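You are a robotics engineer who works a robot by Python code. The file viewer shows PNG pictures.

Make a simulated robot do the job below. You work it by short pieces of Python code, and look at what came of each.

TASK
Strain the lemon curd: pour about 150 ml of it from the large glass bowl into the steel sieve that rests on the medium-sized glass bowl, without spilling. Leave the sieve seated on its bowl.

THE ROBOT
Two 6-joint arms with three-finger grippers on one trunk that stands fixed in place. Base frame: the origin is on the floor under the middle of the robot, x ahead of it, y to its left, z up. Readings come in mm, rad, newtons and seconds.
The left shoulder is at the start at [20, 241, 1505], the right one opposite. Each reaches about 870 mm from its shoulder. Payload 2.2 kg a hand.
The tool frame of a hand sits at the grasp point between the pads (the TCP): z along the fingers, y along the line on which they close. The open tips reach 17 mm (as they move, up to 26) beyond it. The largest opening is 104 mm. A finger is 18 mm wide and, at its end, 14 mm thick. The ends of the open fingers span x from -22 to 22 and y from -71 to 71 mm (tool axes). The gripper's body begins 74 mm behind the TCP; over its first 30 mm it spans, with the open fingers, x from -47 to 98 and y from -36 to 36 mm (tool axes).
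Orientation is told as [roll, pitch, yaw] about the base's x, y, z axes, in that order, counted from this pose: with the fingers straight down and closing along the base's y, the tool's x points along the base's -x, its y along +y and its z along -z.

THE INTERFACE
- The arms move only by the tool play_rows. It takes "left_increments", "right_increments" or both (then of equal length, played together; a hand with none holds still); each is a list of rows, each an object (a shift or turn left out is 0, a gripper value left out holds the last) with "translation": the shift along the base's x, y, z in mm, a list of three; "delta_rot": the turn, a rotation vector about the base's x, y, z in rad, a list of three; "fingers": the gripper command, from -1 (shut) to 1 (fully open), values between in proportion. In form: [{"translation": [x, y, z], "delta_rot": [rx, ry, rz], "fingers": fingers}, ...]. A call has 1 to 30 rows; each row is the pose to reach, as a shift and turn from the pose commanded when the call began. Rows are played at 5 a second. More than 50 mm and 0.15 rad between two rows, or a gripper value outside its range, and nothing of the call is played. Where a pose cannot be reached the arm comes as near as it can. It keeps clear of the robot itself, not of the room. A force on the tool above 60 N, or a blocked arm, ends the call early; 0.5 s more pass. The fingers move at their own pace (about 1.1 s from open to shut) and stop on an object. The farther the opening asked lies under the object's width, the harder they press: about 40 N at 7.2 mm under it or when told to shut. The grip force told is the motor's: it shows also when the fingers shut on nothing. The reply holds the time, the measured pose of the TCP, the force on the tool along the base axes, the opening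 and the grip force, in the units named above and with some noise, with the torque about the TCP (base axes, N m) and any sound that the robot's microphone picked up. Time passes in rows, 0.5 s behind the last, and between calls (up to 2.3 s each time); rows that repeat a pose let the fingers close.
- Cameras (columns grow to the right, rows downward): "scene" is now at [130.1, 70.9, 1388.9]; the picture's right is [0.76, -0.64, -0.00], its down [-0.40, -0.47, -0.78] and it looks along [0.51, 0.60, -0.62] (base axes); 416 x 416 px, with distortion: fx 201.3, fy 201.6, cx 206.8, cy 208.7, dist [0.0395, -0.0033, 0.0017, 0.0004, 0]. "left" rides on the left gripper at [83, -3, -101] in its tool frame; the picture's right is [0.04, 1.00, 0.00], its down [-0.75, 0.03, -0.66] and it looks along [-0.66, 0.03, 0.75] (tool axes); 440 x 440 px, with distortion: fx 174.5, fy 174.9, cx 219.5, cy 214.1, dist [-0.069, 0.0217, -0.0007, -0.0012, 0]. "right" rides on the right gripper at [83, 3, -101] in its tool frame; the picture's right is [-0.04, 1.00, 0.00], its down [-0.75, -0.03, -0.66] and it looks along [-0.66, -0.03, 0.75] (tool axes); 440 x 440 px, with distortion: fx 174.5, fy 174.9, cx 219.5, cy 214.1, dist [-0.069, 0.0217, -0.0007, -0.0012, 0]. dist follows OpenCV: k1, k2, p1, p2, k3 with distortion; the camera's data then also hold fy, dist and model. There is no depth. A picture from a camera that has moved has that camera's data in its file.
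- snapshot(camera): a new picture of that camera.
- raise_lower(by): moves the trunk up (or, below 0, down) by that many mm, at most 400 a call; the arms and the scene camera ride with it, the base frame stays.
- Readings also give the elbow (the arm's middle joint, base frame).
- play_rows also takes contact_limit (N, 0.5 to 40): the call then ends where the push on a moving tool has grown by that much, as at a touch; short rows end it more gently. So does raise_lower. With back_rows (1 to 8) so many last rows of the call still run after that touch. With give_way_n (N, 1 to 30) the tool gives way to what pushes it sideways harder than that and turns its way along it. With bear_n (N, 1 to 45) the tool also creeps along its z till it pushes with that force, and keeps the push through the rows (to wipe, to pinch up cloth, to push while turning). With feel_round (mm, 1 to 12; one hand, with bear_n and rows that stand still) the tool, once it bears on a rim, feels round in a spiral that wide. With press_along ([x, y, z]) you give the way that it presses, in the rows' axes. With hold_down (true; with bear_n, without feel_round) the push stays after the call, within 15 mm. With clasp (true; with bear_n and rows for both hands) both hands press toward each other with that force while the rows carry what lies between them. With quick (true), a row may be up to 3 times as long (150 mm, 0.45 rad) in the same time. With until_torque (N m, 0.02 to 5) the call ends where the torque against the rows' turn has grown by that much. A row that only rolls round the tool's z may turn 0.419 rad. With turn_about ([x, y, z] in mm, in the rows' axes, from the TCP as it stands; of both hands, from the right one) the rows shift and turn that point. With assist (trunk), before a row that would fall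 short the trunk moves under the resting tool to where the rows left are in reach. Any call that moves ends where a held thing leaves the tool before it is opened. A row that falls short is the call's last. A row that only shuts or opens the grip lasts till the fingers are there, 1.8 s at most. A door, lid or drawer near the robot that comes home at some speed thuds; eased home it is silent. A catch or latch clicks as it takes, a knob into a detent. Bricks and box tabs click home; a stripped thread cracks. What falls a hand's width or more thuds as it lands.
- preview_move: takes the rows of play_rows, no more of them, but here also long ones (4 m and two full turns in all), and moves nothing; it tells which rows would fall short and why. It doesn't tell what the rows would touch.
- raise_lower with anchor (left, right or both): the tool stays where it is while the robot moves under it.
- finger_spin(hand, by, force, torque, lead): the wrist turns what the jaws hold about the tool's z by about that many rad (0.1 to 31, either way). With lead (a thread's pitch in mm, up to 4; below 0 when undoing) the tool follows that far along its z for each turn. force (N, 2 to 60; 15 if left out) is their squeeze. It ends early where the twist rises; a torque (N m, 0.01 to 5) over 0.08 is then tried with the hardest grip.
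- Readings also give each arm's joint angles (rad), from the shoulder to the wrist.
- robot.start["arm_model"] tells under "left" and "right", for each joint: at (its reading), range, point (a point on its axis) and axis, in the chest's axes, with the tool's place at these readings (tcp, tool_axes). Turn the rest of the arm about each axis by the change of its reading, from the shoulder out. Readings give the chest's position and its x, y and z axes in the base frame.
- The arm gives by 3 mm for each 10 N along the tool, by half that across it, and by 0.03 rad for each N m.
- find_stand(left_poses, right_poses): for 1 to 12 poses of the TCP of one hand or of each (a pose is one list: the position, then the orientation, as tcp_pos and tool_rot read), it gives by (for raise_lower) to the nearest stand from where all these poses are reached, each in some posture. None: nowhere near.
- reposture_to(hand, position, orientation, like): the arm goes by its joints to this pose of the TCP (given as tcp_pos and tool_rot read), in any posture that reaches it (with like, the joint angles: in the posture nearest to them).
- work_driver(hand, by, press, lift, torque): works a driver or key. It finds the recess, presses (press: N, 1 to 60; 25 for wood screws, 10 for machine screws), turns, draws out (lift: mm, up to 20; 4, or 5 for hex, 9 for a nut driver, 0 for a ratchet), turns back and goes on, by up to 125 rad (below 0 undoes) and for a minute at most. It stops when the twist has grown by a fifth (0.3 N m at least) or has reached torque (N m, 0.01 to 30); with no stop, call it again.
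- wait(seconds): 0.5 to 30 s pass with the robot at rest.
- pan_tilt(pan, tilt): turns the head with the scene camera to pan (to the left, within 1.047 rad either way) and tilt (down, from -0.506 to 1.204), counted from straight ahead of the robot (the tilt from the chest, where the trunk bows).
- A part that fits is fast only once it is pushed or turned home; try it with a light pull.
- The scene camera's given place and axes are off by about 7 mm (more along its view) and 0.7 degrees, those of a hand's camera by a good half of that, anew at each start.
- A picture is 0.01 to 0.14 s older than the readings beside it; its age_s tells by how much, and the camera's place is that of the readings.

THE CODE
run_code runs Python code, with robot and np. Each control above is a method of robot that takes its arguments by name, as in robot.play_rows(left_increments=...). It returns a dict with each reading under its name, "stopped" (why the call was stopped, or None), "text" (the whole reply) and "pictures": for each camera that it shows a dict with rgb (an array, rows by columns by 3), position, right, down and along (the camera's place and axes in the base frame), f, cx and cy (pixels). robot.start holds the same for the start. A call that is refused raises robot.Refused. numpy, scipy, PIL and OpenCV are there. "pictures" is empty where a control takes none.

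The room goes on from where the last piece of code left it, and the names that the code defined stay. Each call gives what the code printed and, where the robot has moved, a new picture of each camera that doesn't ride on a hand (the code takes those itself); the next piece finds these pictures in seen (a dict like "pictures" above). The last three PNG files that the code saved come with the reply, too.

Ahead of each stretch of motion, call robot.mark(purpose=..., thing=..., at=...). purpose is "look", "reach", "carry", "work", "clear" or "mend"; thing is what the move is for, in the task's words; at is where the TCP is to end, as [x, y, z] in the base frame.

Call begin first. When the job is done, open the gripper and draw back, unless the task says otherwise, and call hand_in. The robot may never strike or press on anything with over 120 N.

Request:
begin()

```text
The code runs in /workdir/runs/start0.
time_s: 0.0
left_tcp_pos: [319.2, 405.7, 1327.5]
left_tool_rot: [-0.001, 0.0, 0.001]
left_force: [0.6, 0.1, 0.2]
left_ft_torque: [0.02, -0.04, -0.05]
left_gripper_width: 104.0
left_grasp_force: 0.1
left_joint angles: [-0.026, 1.824, 0.0, 2.243, 1.754, -1.393, 0.658]
left_elbow: [54.0, 574.0, 1591.8]
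right_tcp_pos: [515.4, -240.2, 1115.7]
right_tool_rot: [0.001, -0.001, 0.0]
right_force: [0.6, -0.3, -0.1]
right_ft_torque: [0.02, 0.01, -0.01]
right_gripper_width: 104.1
right_grasp_force: 0.1
right_joint angles: [0.515, 0.0, 0.0, 1.497, 0.0, -2.011, 0.0]
right_elbow: [215.0, -241.9, 1224.7]
trunk travel left (down, up): [-697.0, 45.0]
chest position: [0.3, 0.7, 1504.7]
chest axes: [[1.0, 0.0, -0.0008], [0.0, 1.0, -0.0002], [0.0008, 0.0002, 1.0]]
head pan, tilt: [0.871, 0.668]
at 0 s; pictures: scene
```

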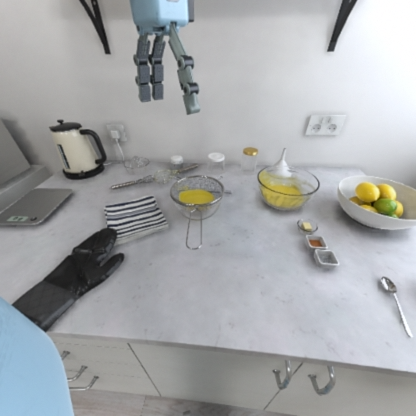

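```python
from PIL import Image
import cv2, json
print(robot.start.keys())
print(robot.start['arm_model'])
def save(p,name,scale=2,crop=None):
    im=Image.fromarray(p['rgb'] if isinstance(p,dict) else p)
    if crop: im=im.crop(crop)
    im=im.resize((int(im.width*scale),int(im.height*scale)),Image.BICUBIC)
    im.save(name)
S=robot.snapshot(camera='scene')
print(S['text'])
s0=S['pictures']['scene']
print({k:v for k,v in s0.items() if k!='rgb'})
L=robot.snapshot(camera='left'); l0=L['pictures']['left']
R=robot.snapshot(camera='right'); r0=R['pictures']['right']
print({k:v for k,v in l0.items() if k!='rgb'})
save(s0,'s0.png',6,(150,130,340,270))
save(l0,'l0.png',2.3)
save(r0,'r0.png',2)
```

```text
dict_keys(['stopped', 'text', 'time_s', 'left_tcp_pos', 'left_tool_rot', 'left_force', 'left_ft_torque', 'left_gripper_width', 'left_grasp_force', 'left_joint angles', 'left_elbow', 'right_tcp_pos', 'right_tool_rot', 'right_force', 'right_ft_torque', 'right_gripper_width', 'right_grasp_force', 'right_joint angles', 'right_elbow', 'trunk travel left (down, up)', 'chest position', 'chest axes', 'head pan, tilt', 'pictures', 'arm_model'])
{'left': {'at': [-0.02566, 1.82439, 0.0, 2.24205, 1.75371, -1.39347, 0.65851], 'range': [[-1.15192, 2.96706], [-0.40143, 2.56563], [0.0, 0.0], [0.03491, 2.51327], [-2.86234, 2.86234], [-2.00713, 2.00713], [-3.00197, 3.00197]], 'point': [[19.5, 170.0, 0.3], [19.5, 241.0, 0.3], [20.2, 340.6, 26.1], [52.1, 573.2, 85.6], [150.1, 535.2, 73.3], [317.9, 405.5, 35.4], [318.0, 405.5, -19.6]], 'axis': [[0.0, -1.0, -0.0002], [0.9997, 0.0, -0.0253], [0.0, 0.0, 0.0], [-0.0245, 0.251, -0.9677], [-0.7788, 0.6021, 0.1759], [-0.6119, -0.791, -0.0017], [-0.0014, -0.0011, 1.0]], 'slides': [False, False, False, False, False, False, False], 'tcp': [318.2, 405.7, -176.8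], 'tool_axes': [[-1.0, -0.0002, -0.0014], [-0.0002, 1.0, 0.0011], [0.0014, 0.0011, -1.0]]}, 'right': {'at': [0.51452, 0.0, 0.0, 1.49697, 0.0, -2.0101, 0.0], 'range': [[-1.15192, 2.96706], [-0.40143, 2.56563], [0.0, 0.0], [0.03491, 2.51327], [-2.86234, 2.86234], [-2.00713, 2.00713], [-3.00197, 3.00197]], 'point': [[19.5, -170.4, 0.2], [19.5, -241.4, 0.2], [70.2, -241.4, -89.4], [215.0, -241.4, -283.5], [319.6, -241.4, -267.8], [514.5, -241.4, -175.8], [514.5, -241.4, -230.8]], 'axis': [[0.0, -1.0, -0.0002], [-0.8704, 0.0001, -0.4923], [0.0, 0.0, 0.0], [0.0, -1.0, -0.0002], [0.9043, -0.0001, 0.4268], [0.0, -1.0, -0.0001], [0.0017, 0.0001, -1.0]], 'slides': [False, False, False, False, False, False, False], 'tcp': [514.8, -241.4, -388.0], 'tool_axes': [[-1.0, 0.0001, -0.0017], [0.0001, 1.0, 0.0001], [0.0017, 0.0001, -1.0]]}}
taken
{'position': array([ 130.1,   70.9, 1388.9]), 'right': array([ 7.646e-01, -6.445e-01, -1.000e-04]), 'down': array([-0.4   , -0.4744, -0.7842]), 'along': array([ 0.5054,  0.5996, -0.6205]), 'f': 201.3, 'cx': 206.8, 'cy': 208.7, 'fy': 201.6, 'dist': array([ 0.0395, -0.0033,  0.0017,  0.0004,  0.    ]), 'model': 'radial', 'age_s': 0.091}
{'position': array([ 236.1,  403.4, 1429.2]), 'right': array([-0.0401,  0.9992,  0.0012]), 'down': array([0.7534, 0.0295, 0.6568]), 'along': array([ 0.6563,  0.0272, -0.754 ]), 'f': 174.5, 'cx': 219.5, 'cy': 214.1, 'fy': 174.9, 'dist': array([-0.069 ,  0.0217, -0.0007, -0.0012,  0.    ]), 'model': 'radial', 'age_s': 0.084}
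at 0 s; pictures: s0.png, l0.png, r0.png
```

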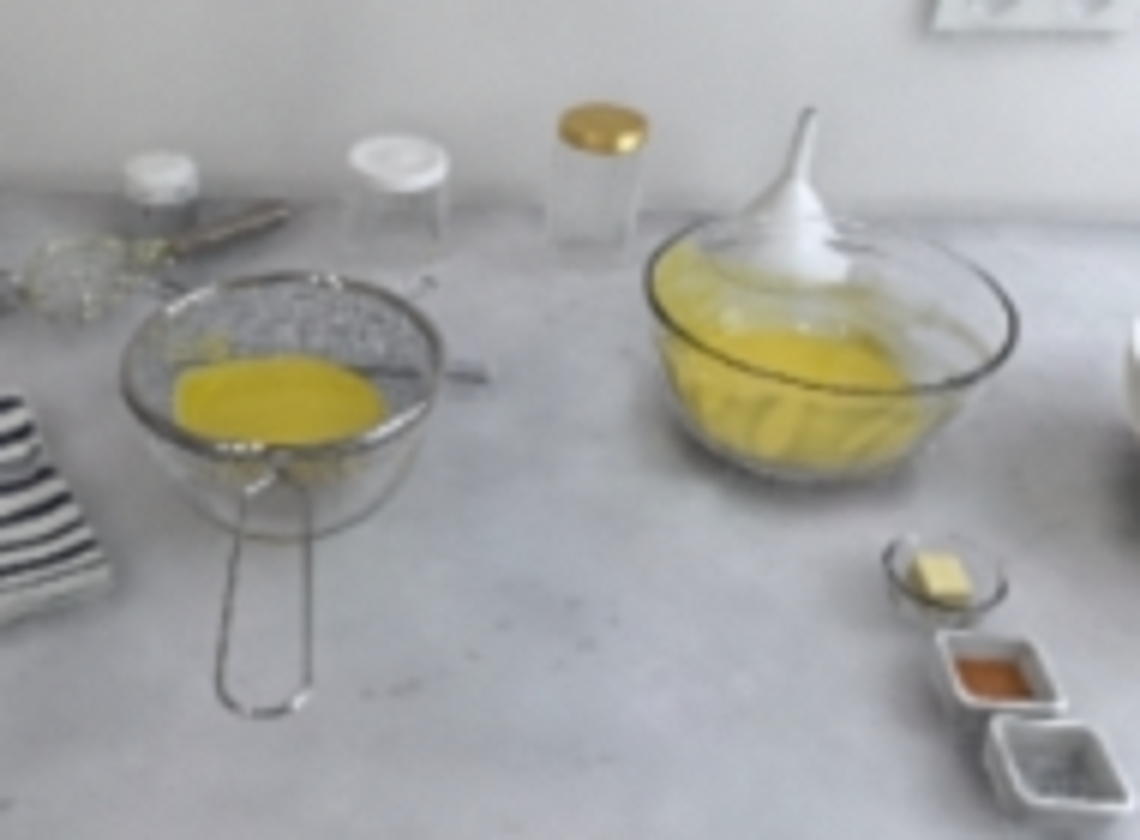

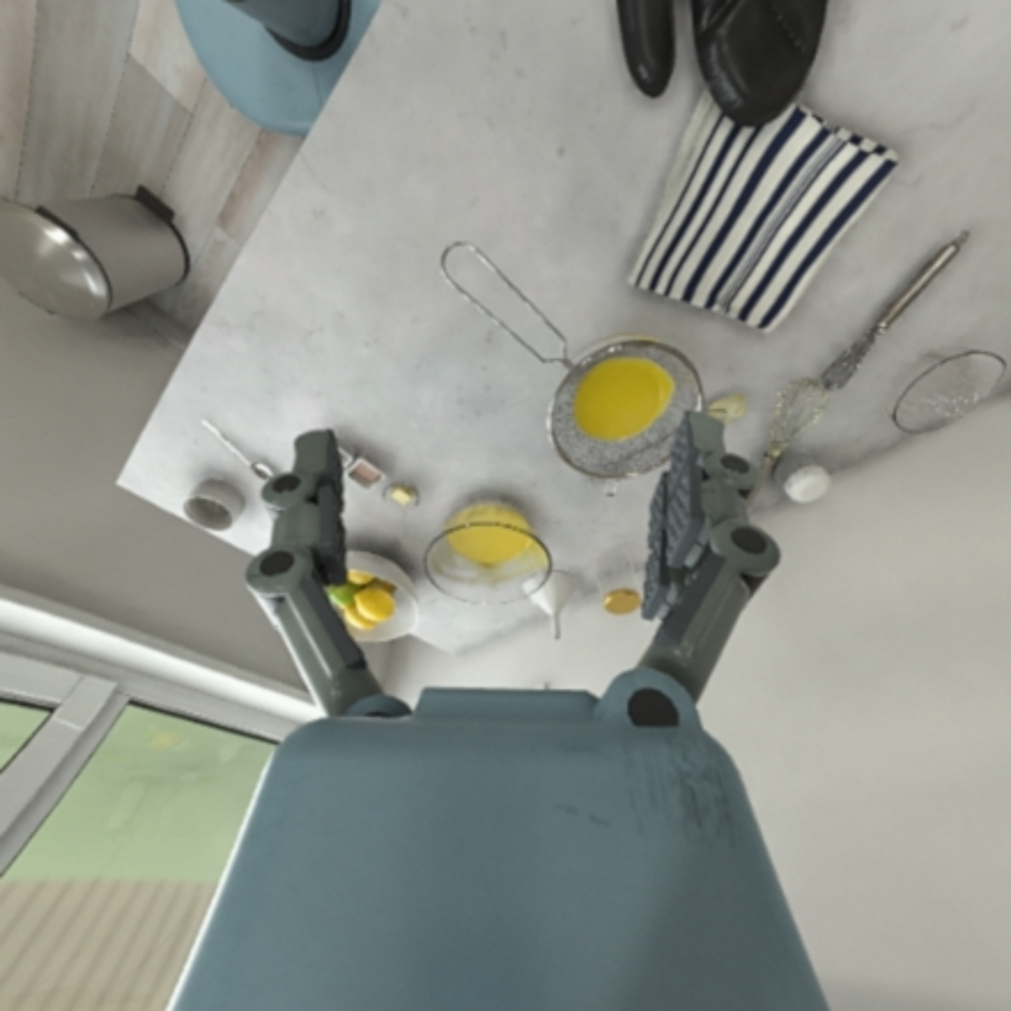

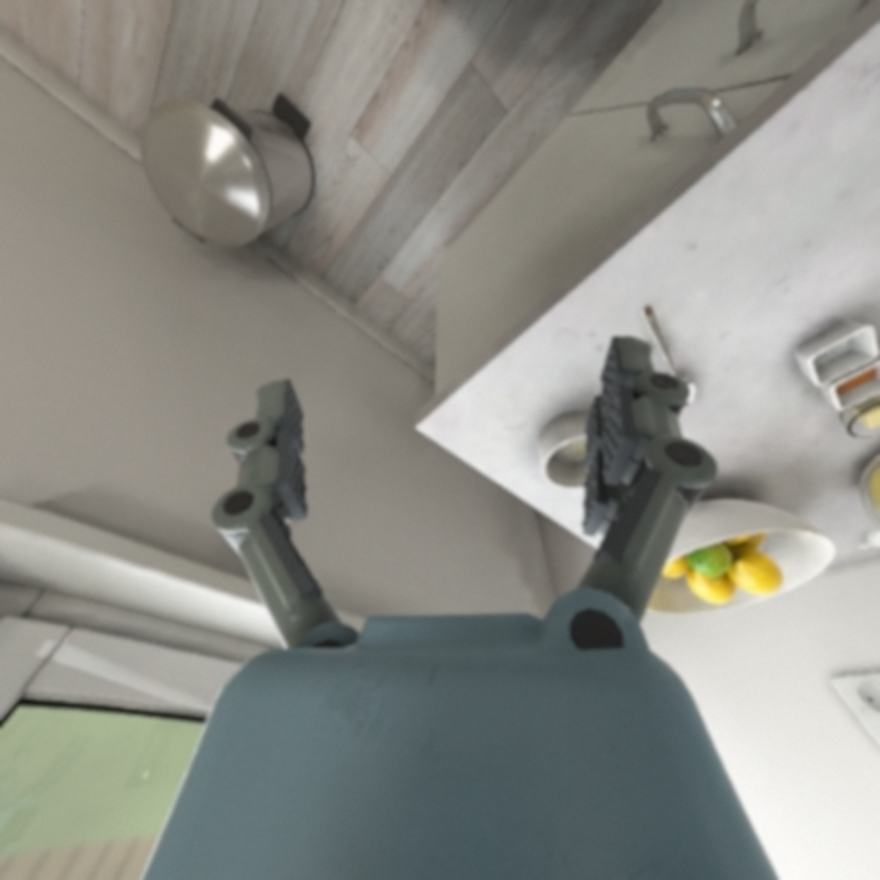

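```python
def snap(cam,n=6):
    ps=[robot.snapshot(camera=cam)['pictures'][cam] for _ in range(n)]
    p=dict(ps[-1]); p['rgb']=np.clip(np.mean([q['rgb'].astype(float) for q in ps],0)+.5,0,255).astype(np.uint8)
    for k in ['position','right','down','along']:
        p[k]=np.mean([q[k] for q in ps],0)
    return p
def K(p): return np.array([[p['f'],0,p['cx']],[0,p['fy'],p['cy']],[0,0,1.]])
def RM(p): return np.array([p['right'],p['down'],p['along']])
def ray(p,uv):
    uv=np.array(uv,float).reshape(-1,1,2)
    n=cv2.undistortPointsIter(uv,K(p),np.array(p['dist'],float),None,None,(3,100,1e-9)).reshape(-1,2)
    d=np.c_[n,np.ones(len(n))]@RM(p)
    return d/np.linalg.norm(d,axis=1)[:,None]
def proj(p,X):
    X=np.array(X,float).reshape(-1,3)
    c=(X-p['position'])@RM(p).T
    return cv2.projectPoints(c,np.zeros(3),np.zeros(3),K(p),np.array(p['dist'],float))[0].reshape(-1,2)
def onz(p,uv,z):
    d=ray(p,uv); t=(z-p['position'][2])/d[:,2]
    return p['position']+d*t[:,None]
def tri(obs):
    A=np.zeros((3,3));b=np.zeros(3)
    for p,uv in obs:
        d=ray(p,uv)[0];M=np.eye(3)-np.outer(d,d);A+=M;b+=M@p['position']
    X=np.linalg.solve(A,b)
    return X,[np.round(proj(p,X)[0]-uv,1) for p,uv in obs]
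from PIL import ImageDraw
def zoom(p,name,box,scale,pts=None,grid=10,curves=None):
    im=Image.fromarray(p['rgb']).crop(box); im=im.resize((int(im.width*scale),int(im.height*scale)),Image.BICUBIC)
    d=ImageDraw.Draw(im)
    f=lambda u,v:((u-box[0]+.5)*scale,(v-box[1]+.5)*scale)
    if grid:
        for u in range((box[0]//grid+1)*grid,box[2],grid):
            x,_=f(u,0); d.line([x,0,x,8],fill=(255,0,0)); d.text((x+2,8),str(u),fill=(255,0,0))
        for v in range((box[1]//grid+1)*grid,box[3],grid):
            _,y=f(0,v); d.line([0,y,8,y],fill=(255,0,0)); d.text((10,y-4),str(v),fill=(255,0,0))
    if pts is not None:
        for u,v in pts:
            x,y=f(u,v); d.ellipse([x-1.5,y-1.5,x+1.5,y+1.5],fill=(255,0,0))
    if curves is not None:
        for i,c in enumerate(curves):
            d.line([f(*q) for q in c],fill=[(255,0,0),(0,0,255),(0,200,0),(255,0,255)][i%4])
    im.save(name)
np.set_printoptions(precision=3,suppress=True,linewidth=150)
s0=snap('scene',10); l0=snap('left',10); r0=snap('right',6)
zoom(s0,'a.png',(245,140,335,225),11)
zoom(l0,'b.png',(170,200,260,285),11)
zoom(l0,'c.png',(180,95,330,230),7)
```

```text
at 0 s; pictures: a.png, b.png, c.png
```

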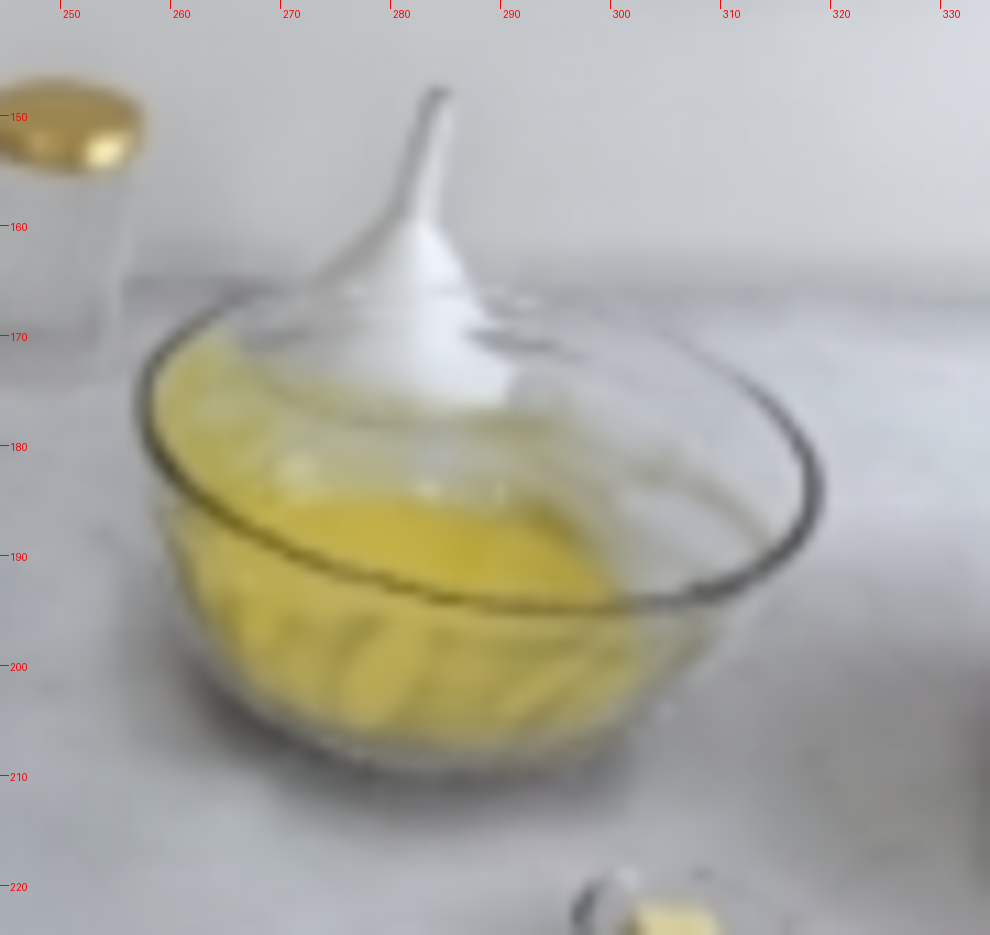

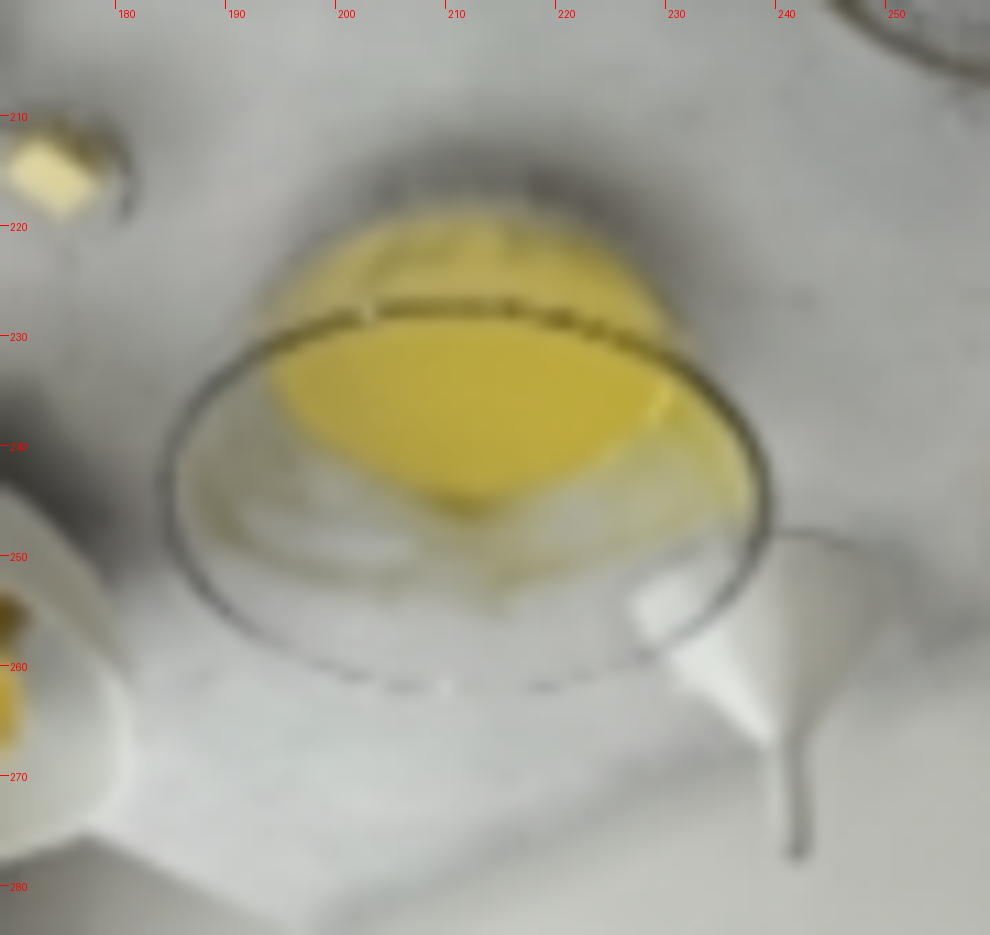

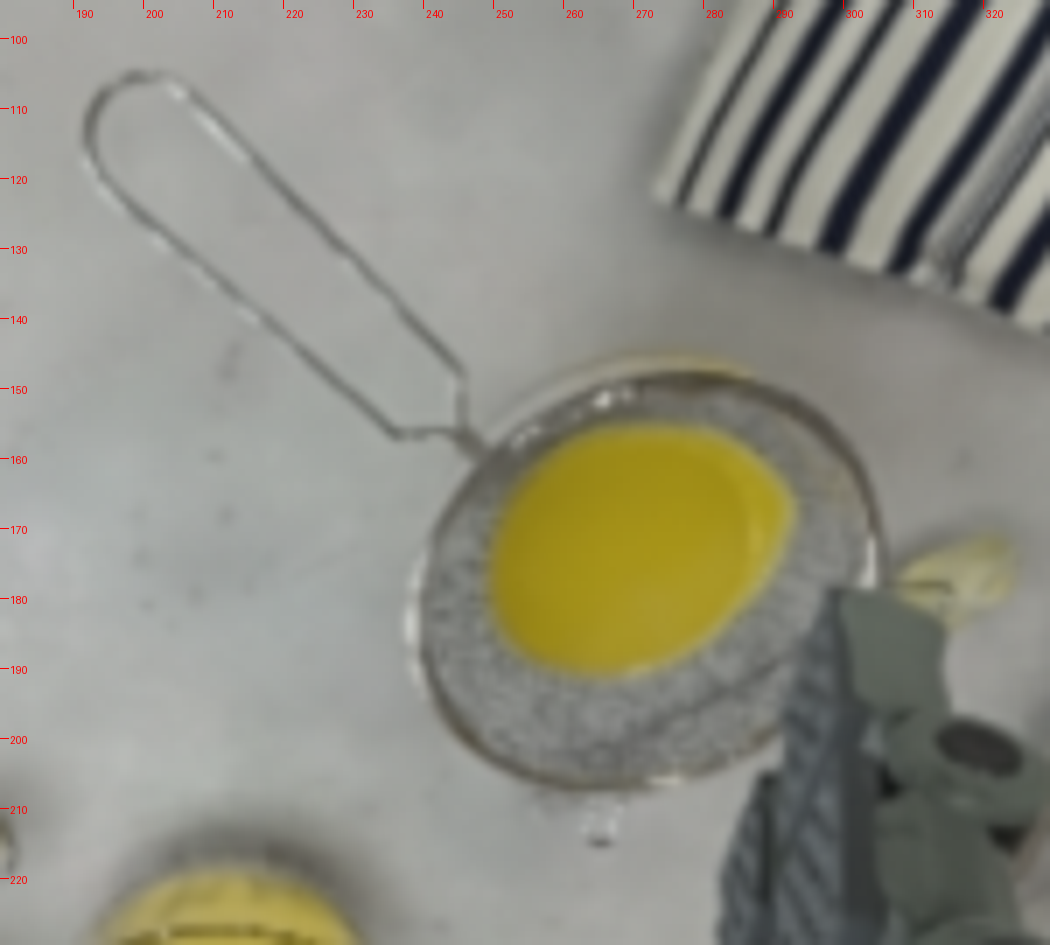

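```python
from scipy.optimize import least_squares
def z2p(pts,box,scale): return np.array(pts,float)/scale-.5+np.array(box[:2])
bs=z2p([(143,400),(152,445),(190,497),(260,540),(350,576),(450,599),(560,609),(680,600),(760,570),(805,525),(814,485),(795,430),(760,390),(700,350),(230,305),(180,336),(152,370)],(245,140),11)
bl=z2p([(165,490),(180,430),(230,370),(300,330),(400,308),(480,306),(570,320),(660,353),(725,405),(762,470),(765,510),(748,570),(700,630),(630,665),(540,688),(410,688),(330,668),(230,613),(180,555)],(170,200),11)
def circ(c,r,n=120):
    t=np.linspace(0,2*np.pi,n); return np.c_[c[0]+r*np.cos(t),c[1]+r*np.sin(t),np.full(n,c[2])]
def fitcirc(obs,x0):
    def res(x):
        out=[]
        for p,uv in obs:
            c=proj(p,circ(x[:3],x[3],720))
            P=onz(p,uv,x[2]); sg=np.sign(np.linalg.norm(P[:,:2]-x[:2],axis=1)-x[3])
            a=c[:-1];b=c[1:];ab=b-a
            for q,s in zip(uv,sg):
                t=np.clip(((q-a)*ab).sum(1)/(ab*ab).sum(1),0,1)
                out.append(s*np.linalg.norm(a+ab*t[:,None]-q,axis=1).min())
        return np.array(out)
    r=least_squares(res,x0,diff_step=1e-4); return r.x,np.sqrt(np.mean(r.fun**2))
print(tri([(s0,(288,180)),(l0,(212,244))]))
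B,e=fitcirc([(s0,bs),(l0,bl)],[750,400,1000,90]);print(B,e)
print('funnel tip',tri([(s0,(284.5,148)),(l0,(242,277.3))]))
print('butter',tri([(s0,(306.3,225)),(l0,(174.3,215.5))]))
zoom(s0,'a.png',(155,160,255,260),10)
zoom(s0,'b.png',(0,0,416,416),2.5,grid=20)
zoom(l0,'c.png',(0,0,440,320),2.5,grid=20)
```

```text
(array([797.461, 391.959, 985.3  ]), [array([-2.4,  2. ]), array([-1. ,  2.6])])
[791.597 392.865 998.149 109.751] 1.377059183060069
funnel tip (array([ 986.305,  536.855, 1021.09 ]), [array([-1.2,  1.3]), array([-0.5,  1.6])])
butter (array([703.525, 241.258, 918.528]), [array([-1.8,  1.3]), array([-0.7,  1.6])])
at 0 s; pictures: a.png, b.png, c.png
```

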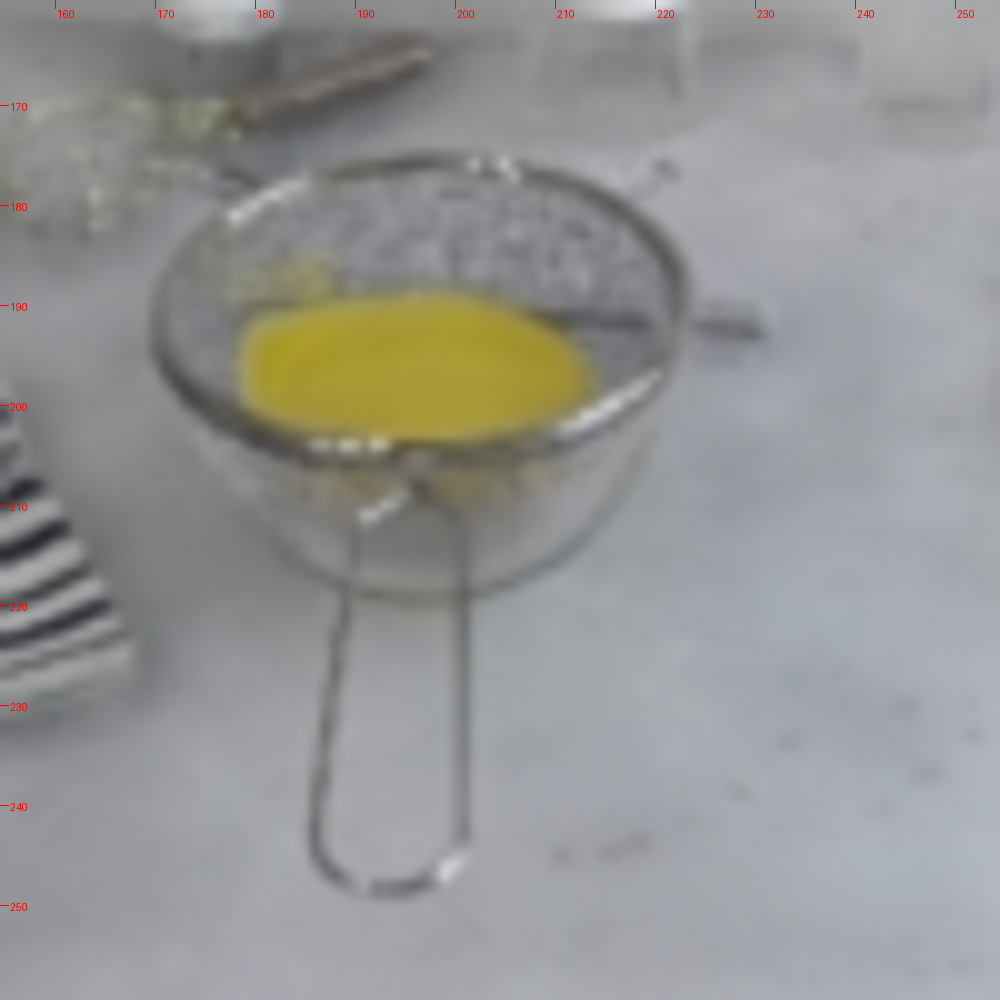

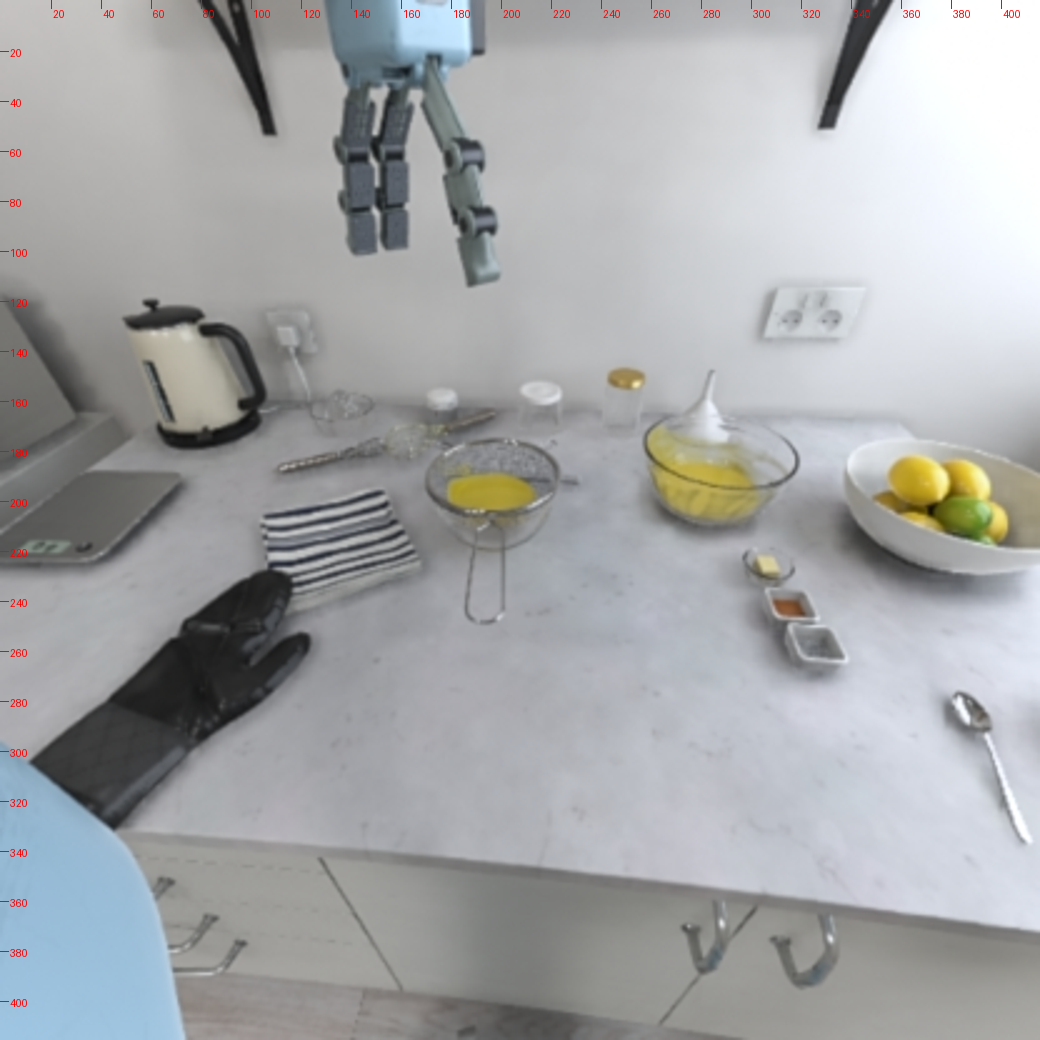

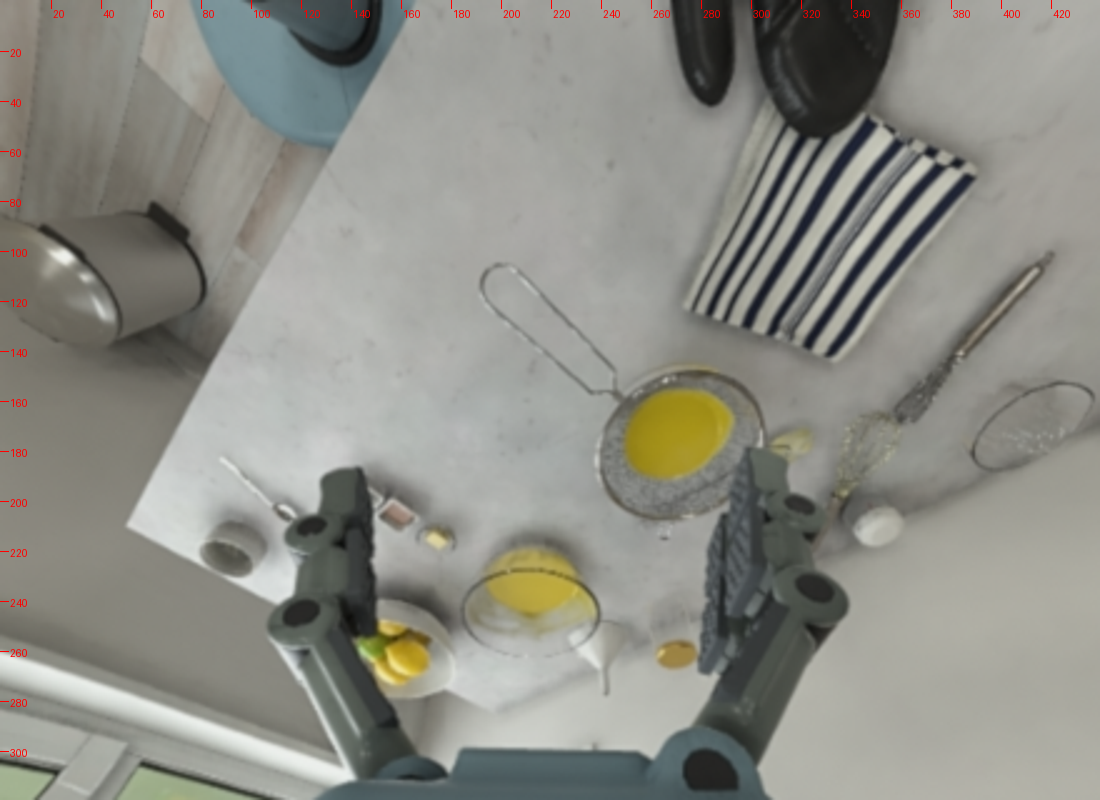

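```python
from scipy.spatial.transform import Rotation as Rot
def corr(p,c):
    q=dict(p); M=RM(p); M2=Rot.from_rotvec(c[3:]).as_matrix().T@M
    q['position']=p['position']+c[:3]@M; q['right'],q['down'],q['along']=M2; return q
f25=lambda u,v:(u/2.5-.5,v/2.5-.5)
f2=lambda u,v:(u/2-.5,v/2-.5)
pts={'funnel':[('s',(284.5,148)),('l',(242,277.3))],
'butter':[('s',(306.0,224.5)),('l',(174.3,215.7))],
'spoon':[('s',f25(1028,841)),('l',f25(222,458)),('r',f2(647,307))],
'gold':[('s',f25(626,376)),('l',f25(676,656))],
'white':[('s',f25(441,396)),('l',f25(880,528))],
'hook':[('s',(221.3,176.3)),('l',(265.2,214.7))],
'neck':[('s',(196,208)),('l',(245.5,156.5))],
'hend':[('s',(193,248.7)),('l',(194.5,107))],
't1':[('s',f25(420,568)),('l',f25(684,305))],
't2':[('s',f25(383,490)),('l',f25(834,360))],
't3':[('s',f25(262,513)),('l',f25(976,170))],
'whisk':[('s',f25(277,470)),('l',f25(1051,255))],
'corner':[('l',f25(127,524)),('r',f2(416,427))],
'spice':[('s',f25(790,607)),('l',f25(397,513)),('r',f2(857,384))]}
P0={'s':s0,'l':l0,'r':r0}
X0=np.array([tri([(P0[c],uv) for c,uv in o])[0] for o in pts.values()])
def res(x):
    C={k:corr(P0[k],x[6*i:6*i+6]) for i,k in enumerate('slr')}
    out=[]
    for i,(sp,sr) in enumerate([(5,.008),(2.5,.004),(2.5,.004)]):
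        out+=list(x[6*i:6*i+3]/sp)+list(x[6*i+3:6*i+6]/sr)
    X=x[18:].reshape(-1,3)
    for Xi,o in zip(X,pts.values()):
        for c,uv in o: out+=list((proj(C[c],Xi)[0]-uv)/.6)
    return np.array(out)
r=least_squares(res,np.r_[np.zeros(18),X0.ravel()],loss='soft_l1',x_scale='jac')
print(r.x[:18].reshape(3,6),np.sqrt(np.mean(r.fun**2)))
for k,X in zip(pts,r.x[18:].reshape(-1,3)): print(k,X)
cs,cl,cr=r.x[:18].reshape(3,6)
s0c,l0c,r0c=corr(s0,cs),corr(l0,cl),corr(r0,cr)
B,e=fitcirc([(s0c,bs),(l0c,bl)],[750,400,1000,90]);print('bowl',B,e)
ss=z2p([(157,325),(175,265),(240,208),(330,172),(430,158),(530,170),(620,207),(672,260),(683,310),(660,375),(590,422),(500,450),(400,458),(300,447),(220,415),(172,372)],(155,160),10)
sl=z2p([(416,620),(435,535),(490,458),(570,405),(680,378),(770,392),(845,450),(877,540),(760,745),(680,778),(590,790),(510,772),(450,725),(423,670)],(180,95),7)
SV,e=fitcirc([(s0c,ss),(l0c,sl)],[500,550,1000,80]);print('sieve',SV,e)
print('edge',onz(s0c,[f25(130,832),f25(500,862),f25(1030,930)],905), onz(l0c,[f25(410,0),f25(127,524),f25(495,712)],905))
print('wall',onz(s0c,[f25(400,402),f25(600,410),f25(890,420)],905))
```

```text
[[-5.284  1.552  3.531  0.001 -0.011  0.005]
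 [-0.928  0.358 -1.1   -0.    -0.004 -0.001]
 [ 0.078  0.471  0.773 -0.    -0.     0.001]] 0.42437173748646384
funnel [ 951.151  529.788 1034.026]
butter [682.446 246.033 933.896]
spoon [560.854 -51.803 906.799]
gold [ 840.306  631.956 1024.979]
white [598.662 881.948 974.075]
hook [ 601.323  564.034 1006.573]
neck [ 411.355  474.285 1003.716]
hend [ 305.785  350.37  1004.991]
t1 [345.749 553.675 908.9  ]
t2 [391.342 742.425 919.869]
t3 [217.079 784.597 934.149]
whisk [277.767 920.184 919.045]
corner [ 699.304 -277.226  903.263]
spice [640.076 190.523 925.588]
bowl [ 771.376  392.875 1006.952  106.065] 0.26526492746207725
sieve [ 479.304  557.191 1003.926   92.738] 0.3825818028071517
edge [[-12.792 436.31  905.   ]
 [213.675 210.943 905.   ]
 [490.869 -68.37  905.   ]] [[ 136.215  286.997  905.   ]
 [ 695.216 -273.407  905.   ]
 [1280.822  303.876  905.   ]]
wall [[ 591.859 1050.345  905.   ]
 [ 896.078  732.304  905.   ]
 [1288.848  319.805  905.   ]]
at 0 s; pictures: none, as the robot has not moved
```

```python
st=robot.start
R0=np.array([[-1,0,0],[0,1,0],[0,0,-1.]])
def rpy2R(r): return Rot.from_euler('xyz',r).as_matrix()@R0
def R2rpy(R): return Rot.from_matrix(R@R0.T).as_euler('xyz')
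T=np.array(st['left_tcp_pos']);Rt=rpy2R(st['left_tool_rot'])
cv=[]
for z in [17,0,-20,-40,-74]:
    cv.append(proj(s0c,[T+Rt@np.array(q) for q in [(-22,52,z),(22,52,z)]]))
    cv.append(proj(s0c,[T+Rt@np.array(q) for q in [(-9,-52,z),(9,-52,z),(9,-66,z)]]))
zoom(s0,'a.png',(110,0,220,125),8,curves=cv)
prof=[(106,1007),(98,980),(85,950),(70,925),(50,910)]
zoom(s0,'b.png',(245,140,335,225),11,curves=[proj(s0c,circ([B[0],B[1],z],r)) for r,z in prof])
zoom(l0,'c.png',(170,200,260,285),11,curves=[proj(l0c,circ([B[0],B[1],z],r)) for r,z in prof])
# shelf brackets on the wall
def onwall(p,uv,c=1620):
    d=ray(p,uv);t=(c-p['position'][:2].sum())/d[:,:2].sum(1);return p['position']+d*t[:,None]
print(onwall(s0c,[f25(268,135),f25(826,128),f25(238,0),f25(870,0)]))
```

```text
[[ 484.651 1135.349 1365.275]
 [1094.627  525.373 1363.927]
 [ 490.654 1129.346 1511.982]
 [1098.789  521.211 1491.238]]
at 0 s; pictures: a.png, b.png, c.png
```

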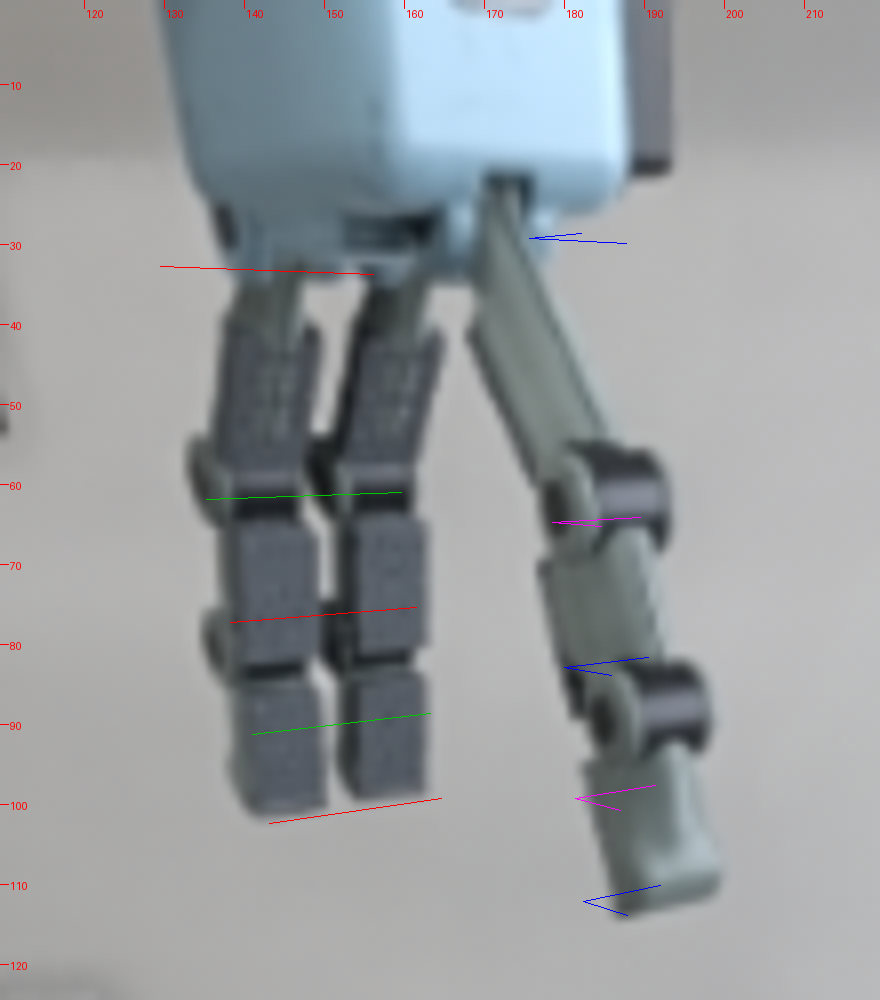

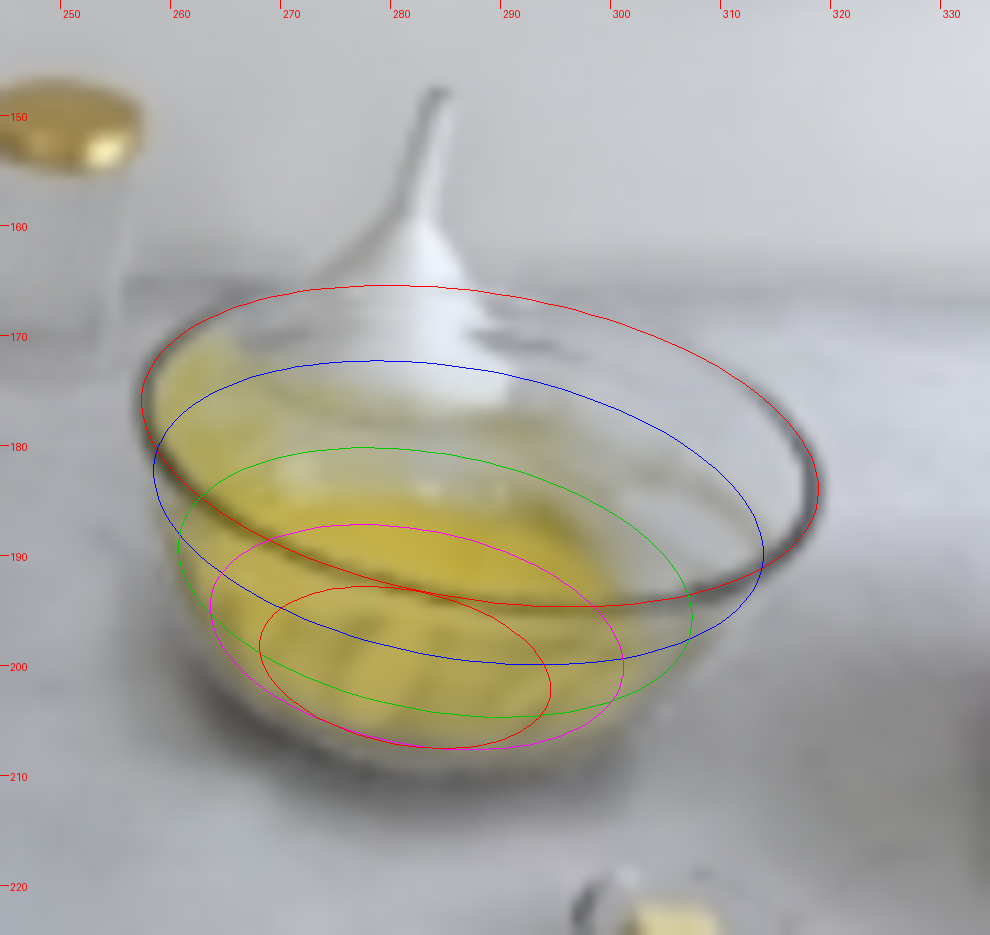

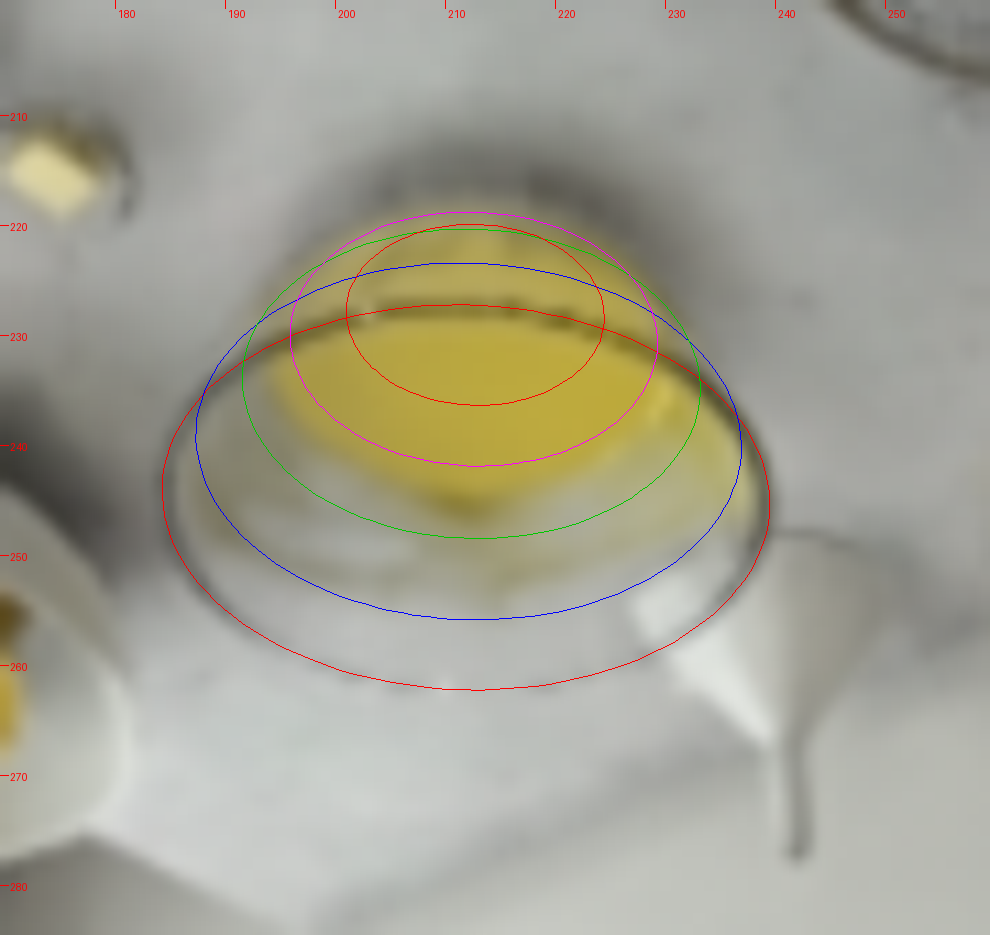

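```python
am=st['arm_model']['left']
at=np.array(am['at']);rng=np.array(am['range']);PT=np.array(am['point']);AX=np.array(am['axis'])
def fk(q,chest=np.array([.3,.7,1504.7]),CA=np.eye(3)):
    R=np.eye(3);t=np.zeros(3);P=[]
    for i in range(7):
        P.append(R@PT[i]+t)
        if i==2: continue
        Ri=Rot.from_rotvec(AX[i]/np.linalg.norm(AX[i])*(q[i]-at[i])).as_matrix()
        t=t+R@(PT[i]-Ri@PT[i]);R=R@Ri
    return CA@(R@np.array(am['tcp'])+t)+chest, CA@R@np.array(am['tool_axes']).T, np.array(P)@CA.T+chest
idx=[0,1,3,4,5,6]
def ik(p,R,q0,cz=1504.7):
    ch=np.array([.3,.7,cz])
    def f(x):
        q=np.zeros(7);q[idx]=x;pp,RR,_=fk(q,ch)
        return np.r_[pp-p,200*Rot.from_matrix(RR@R.T).as_rotvec()]
    r=least_squares(f,np.clip(np.array(q0)[idx],rng[idx,0]+1e-3,rng[idx,1]-1e-3),bounds=(rng[idx,0],rng[idx,1]))
    q=np.zeros(7);q[idx]=r.x
    return q,np.linalg.norm(r.fun),fk(q,ch)[2]
hd=lambda a:np.array([np.cos(np.radians(a)),np.sin(np.radians(a)),0])
ez=np.array([0,0,1.])
def grasp(B,head,lean=20,depth=22,sg=1):
    o=hd(head);a=np.radians(lean)
    z=-np.cos(a)*ez-np.sin(a)*o; y=sg*(np.cos(a)*o-np.sin(a)*ez); x=np.cross(y,z)
    return B[:3]+B[3]*o+depth*z, np.c_[x,y,z]
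def pourpose(B,G,head,ph,tilt,lip,off=-90):
    # bowl lip initially at heading head+off ; yawed to ph ; tilted
    l0_=B[:3]+B[3]*hd(head+off)
    Q=Rot.from_rotvec(np.cross(ez,hd(ph))*np.radians(tilt)).as_matrix()@Rot.from_rotvec(ez*np.radians(ph-head-off)).as_matrix()
    return lip+Q@(G[0]-l0_),Q@G[1]
def interp(A,Bp,s):
    rv=Rot.from_matrix(Bp[1]@A[1].T).as_rotvec()
    return A[0]+(Bp[0]-A[0])*s,Rot.from_rotvec(rv*s).as_matrix()@A[1]
def track(poses,q,cz,n=8):
    for A,Bp in zip(poses[:-1],poses[1:]):
        em=0
        for s in np.linspace(0,1,n+1)[1:]:
            q,e,P=ik(*interp(A,Bp,s),q,cz);em=max(em,e)
        print('  tcp',np.round(Bp[0]),'q',np.round(q[idx],2),'err %.1f'%em,'elb',np.round(P[3]),'wr',np.round(P[5]))
    return q
for dz in [-130,-200]:
  for head,ph in [(195,115),(210,120),(225,135)]:
    print(dz,head,ph)
    G=grasp(B,head)
    lip=SV[:3]-30*hd(ph)+ez*45
    track([(T+ez*dz,Rt),(G[0]-110*G[1][:,2],G[1]),G,(G[0]+ez*120,G[1]),pourpose(B,G,head,ph,30,lip+ez*35),pourpose(B,G,head,ph,55,lip),pourpose(B,G,head,ph,75,lip)],at,1504.7+dz)
```

```text
-130 195 115
  tcp [ 640.  358. 1090.] q [-0.89  2.57  1.67  2.86 -0.05  1.52] err 103.0 elb [ 262.  429. 1534.] wr [ 462.  428. 1286.]
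  tcp [676. 367. 986.] q [-1.15  2.57  1.46  1.38  0.24  3.  ] err 135.7 elb [ 295.  429. 1464.] wr [ 471.  464. 1202.]
  tcp [ 676.  367. 1106.] q [-0.94  2.57  1.58  1.37  0.13  3.  ] err 131.6 elb [ 270.  429. 1520.] wr [ 477.  444. 1279.]
  tcp [ 446.  396. 1119.] q [-0.42  1.82  2.06  1.53 -0.46  2.68] err 92.6 elb [  83.  574. 1441.] wr [ 338.  456. 1292.]
  tcp [ 436.  418. 1124.] q [-0.43  1.57  1.8   2.6  -0.5   1.55] err 28.2 elb [  47.  585. 1362.] wr [ 333.  542. 1229.]
  tcp [ 423.  445. 1146.] q [-0.32  1.34  1.56  2.86 -0.88  1.29] err 38.9 elb [  24.  576. 1291.] wr [ 322.  608. 1184.]
-130 210 120
  tcp [ 653.  325. 1090.] q [-0.9   2.57  1.69  1.62  0.09  3.  ] err 136.1 elb [ 265.  429. 1529.] wr [ 457.  425. 1275.]
  tcp [686. 344. 986.] q [-1.15  2.57  1.49  1.61  0.25  3.  ] err 162.6 elb [ 295.  429. 1464.] wr [ 464.  458. 1197.]
  tcp [ 686.  344. 1106.] q [-0.91  2.57  1.62  1.61  0.1   3.  ] err 159.2 elb [ 266.  429. 1527.] wr [ 470.  437. 1283.]
  tcp [ 460.  393. 1119.] q [-0.53  2.    2.06  1.39 -0.31  3.  ] err 117.0 elb [ 119.  553. 1484.] wr [ 347.  444. 1292.]
  tcp [ 448.  415. 1124.] q [-0.43  1.57  1.86  2.44 -0.36  1.76] err 24.6 elb [  47.  585. 1362.] wr [ 331.  523. 1231.]
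  tcp [ 433.  441. 1146.] q [-0.33  1.34  1.62  2.86 -0.74  1.32] err 42.5 elb [  23.  575. 1290.] wr [ 323.  590. 1184.]
-130 225 135
  tcp [ 675.  297. 1090.] q [-0.89  2.57  1.71  1.86  0.11  3.  ] err 174.4 elb [ 263.  429. 1532.] wr [ 453.  421. 1277.]
  tcp [702. 323. 986.] q [-1.14  2.57  1.53  1.84  0.25  3.  ] err 193.1 elb [ 294.  429. 1468.] wr [ 458.  452. 1197.]
  tcp [ 702.  323. 1106.] q [-0.9   2.57  1.65  1.85  0.1   3.  ] err 189.8 elb [ 264.  429. 1531.] wr [ 466.  432. 1286.]
  tcp [ 503.  394. 1119.] q [-0.7   2.34  1.9   1.85 -0.11  3.  ] err 147.6 elb [ 197.  488. 1538.] wr [ 402.  436. 1300.]
  tcp [ 486.  411. 1124.] q [-0.3   1.39  1.99  1.21 -0.38  3.  ] err 24.0 elb [  31.  580. 1309.] wr [ 325.  479. 1238.]
  tcp [ 464.  433. 1146.] q [-0.66  1.59  1.91  1.38  0.43  3.  ] err 27.2 elb [  49.  585. 1363.] wr [ 292.  507. 1172.]
-200 195 115
  tcp [ 640.  358. 1090.] q [-0.76  2.57  1.66  2.86 -0.18  1.54] err 95.5 elb [ 240.  429. 1493.] wr [ 471.  429. 1274.]
  tcp [676. 367. 986.] q [-1.05  2.57  1.51  1.38  0.19  3.  ] err 123.7 elb [ 284.  429. 1423.] wr [ 477.  455. 1171.]
  tcp [ 676.  367. 1106.] q [-0.79  2.57  1.65  1.38  0.05  3.  ] err 119.8 elb [ 246.  429. 1485.] wr [ 472.  431. 1261.]
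  tcp [ 446.  396. 1119.] q [-0.04  1.57  2.09  1.54 -0.92  2.62] err 93.1 elb [  50.  585. 1304.] wr [ 340.  454. 1292.]
  tcp [ 436.  418. 1124.] q [-0.18  1.57  1.79  2.33 -0.73  1.92] err 45.8 elb [  50.  585. 1300.] wr [ 360.  544. 1242.]
  tcp [ 423.  445. 1146.] q [-0.21  1.44  1.55  2.86 -0.97  1.44] err 58.3 elb [  40.  582. 1256.] wr [ 349.  620. 1186.]
-200 210 120
  tcp [ 653.  325. 1090.] q [-0.74  2.57  1.72  2.86 -0.12  1.78] err 130.7 elb [ 237.  429. 1497.] wr [ 461.  420. 1272.]
  tcp [686. 344. 986.] q [-1.02  2.57  1.57  1.61  0.17  3.  ] err 149.4 elb [ 281.  429. 1430.] wr [ 470.  446. 1175.]
  tcp [ 686.  344. 1106.] q [-0.77  2.57  1.69  1.61  0.02  3.  ] err 147.4 elb [ 242.  429. 1490.] wr [ 467.  425. 1265.]
  tcp [ 460.  393. 1119.] q [-0.25  1.89  2.09  1.61 -0.58  2.79] err 111.9 elb [  76.  567. 1403.] wr [ 347.  444. 1292.]
  tcp [ 448.  415. 1124.] q [-0.18  1.57  1.86  2.16 -0.62  2.15] err 42.8 elb [  50.  585. 1300.] wr [ 357.  523. 1245.]
  tcp [ 433.  441. 1146.] q [-0.22  1.45  1.6   2.86 -0.83  1.47] err 62.4 elb [  40.  582. 1257.] wr [ 350.  602. 1186.]
-200 225 135
  tcp [ 675.  297. 1090.] q [-0.73  2.57  1.75  2.86 -0.08  2.02] err 169.2 elb [ 235.  429. 1499.] wr [ 457.  415. 1271.]
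  tcp [702. 323. 986.] q [-1.    2.57  1.6   1.84  0.16  3.  ] err 180.1 elb [ 278.  429. 1436.] wr [ 465.  440. 1178.]
  tcp [ 702.  323. 1106.] q [-0.76  2.57  1.7   1.85  0.02  3.  ] err 178.1 elb [ 240.  429. 1493.] wr [ 465.  423. 1268.]
  tcp [ 503.  394. 1119.] q [-0.48  2.31  1.96  1.86 -0.28  3.  ] err 142.7 elb [ 154.  496. 1495.] wr [ 395.  428. 1298.]
  tcp [ 486.  411. 1124.] q [-0.17  1.54  2.01  1.4  -0.47  3.  ] err 21.1 elb [  48.  585. 1289.] wr [ 344.  477. 1242.]
  tcp [ 464.  433. 1146.] q [-0.29  1.48  1.87  2.86 -0.19  1.56] err 61.7 elb [  40.  584. 1267.] wr [ 341.  519. 1184.]
at 0 s; pictures: none, as the robot has not moved
```

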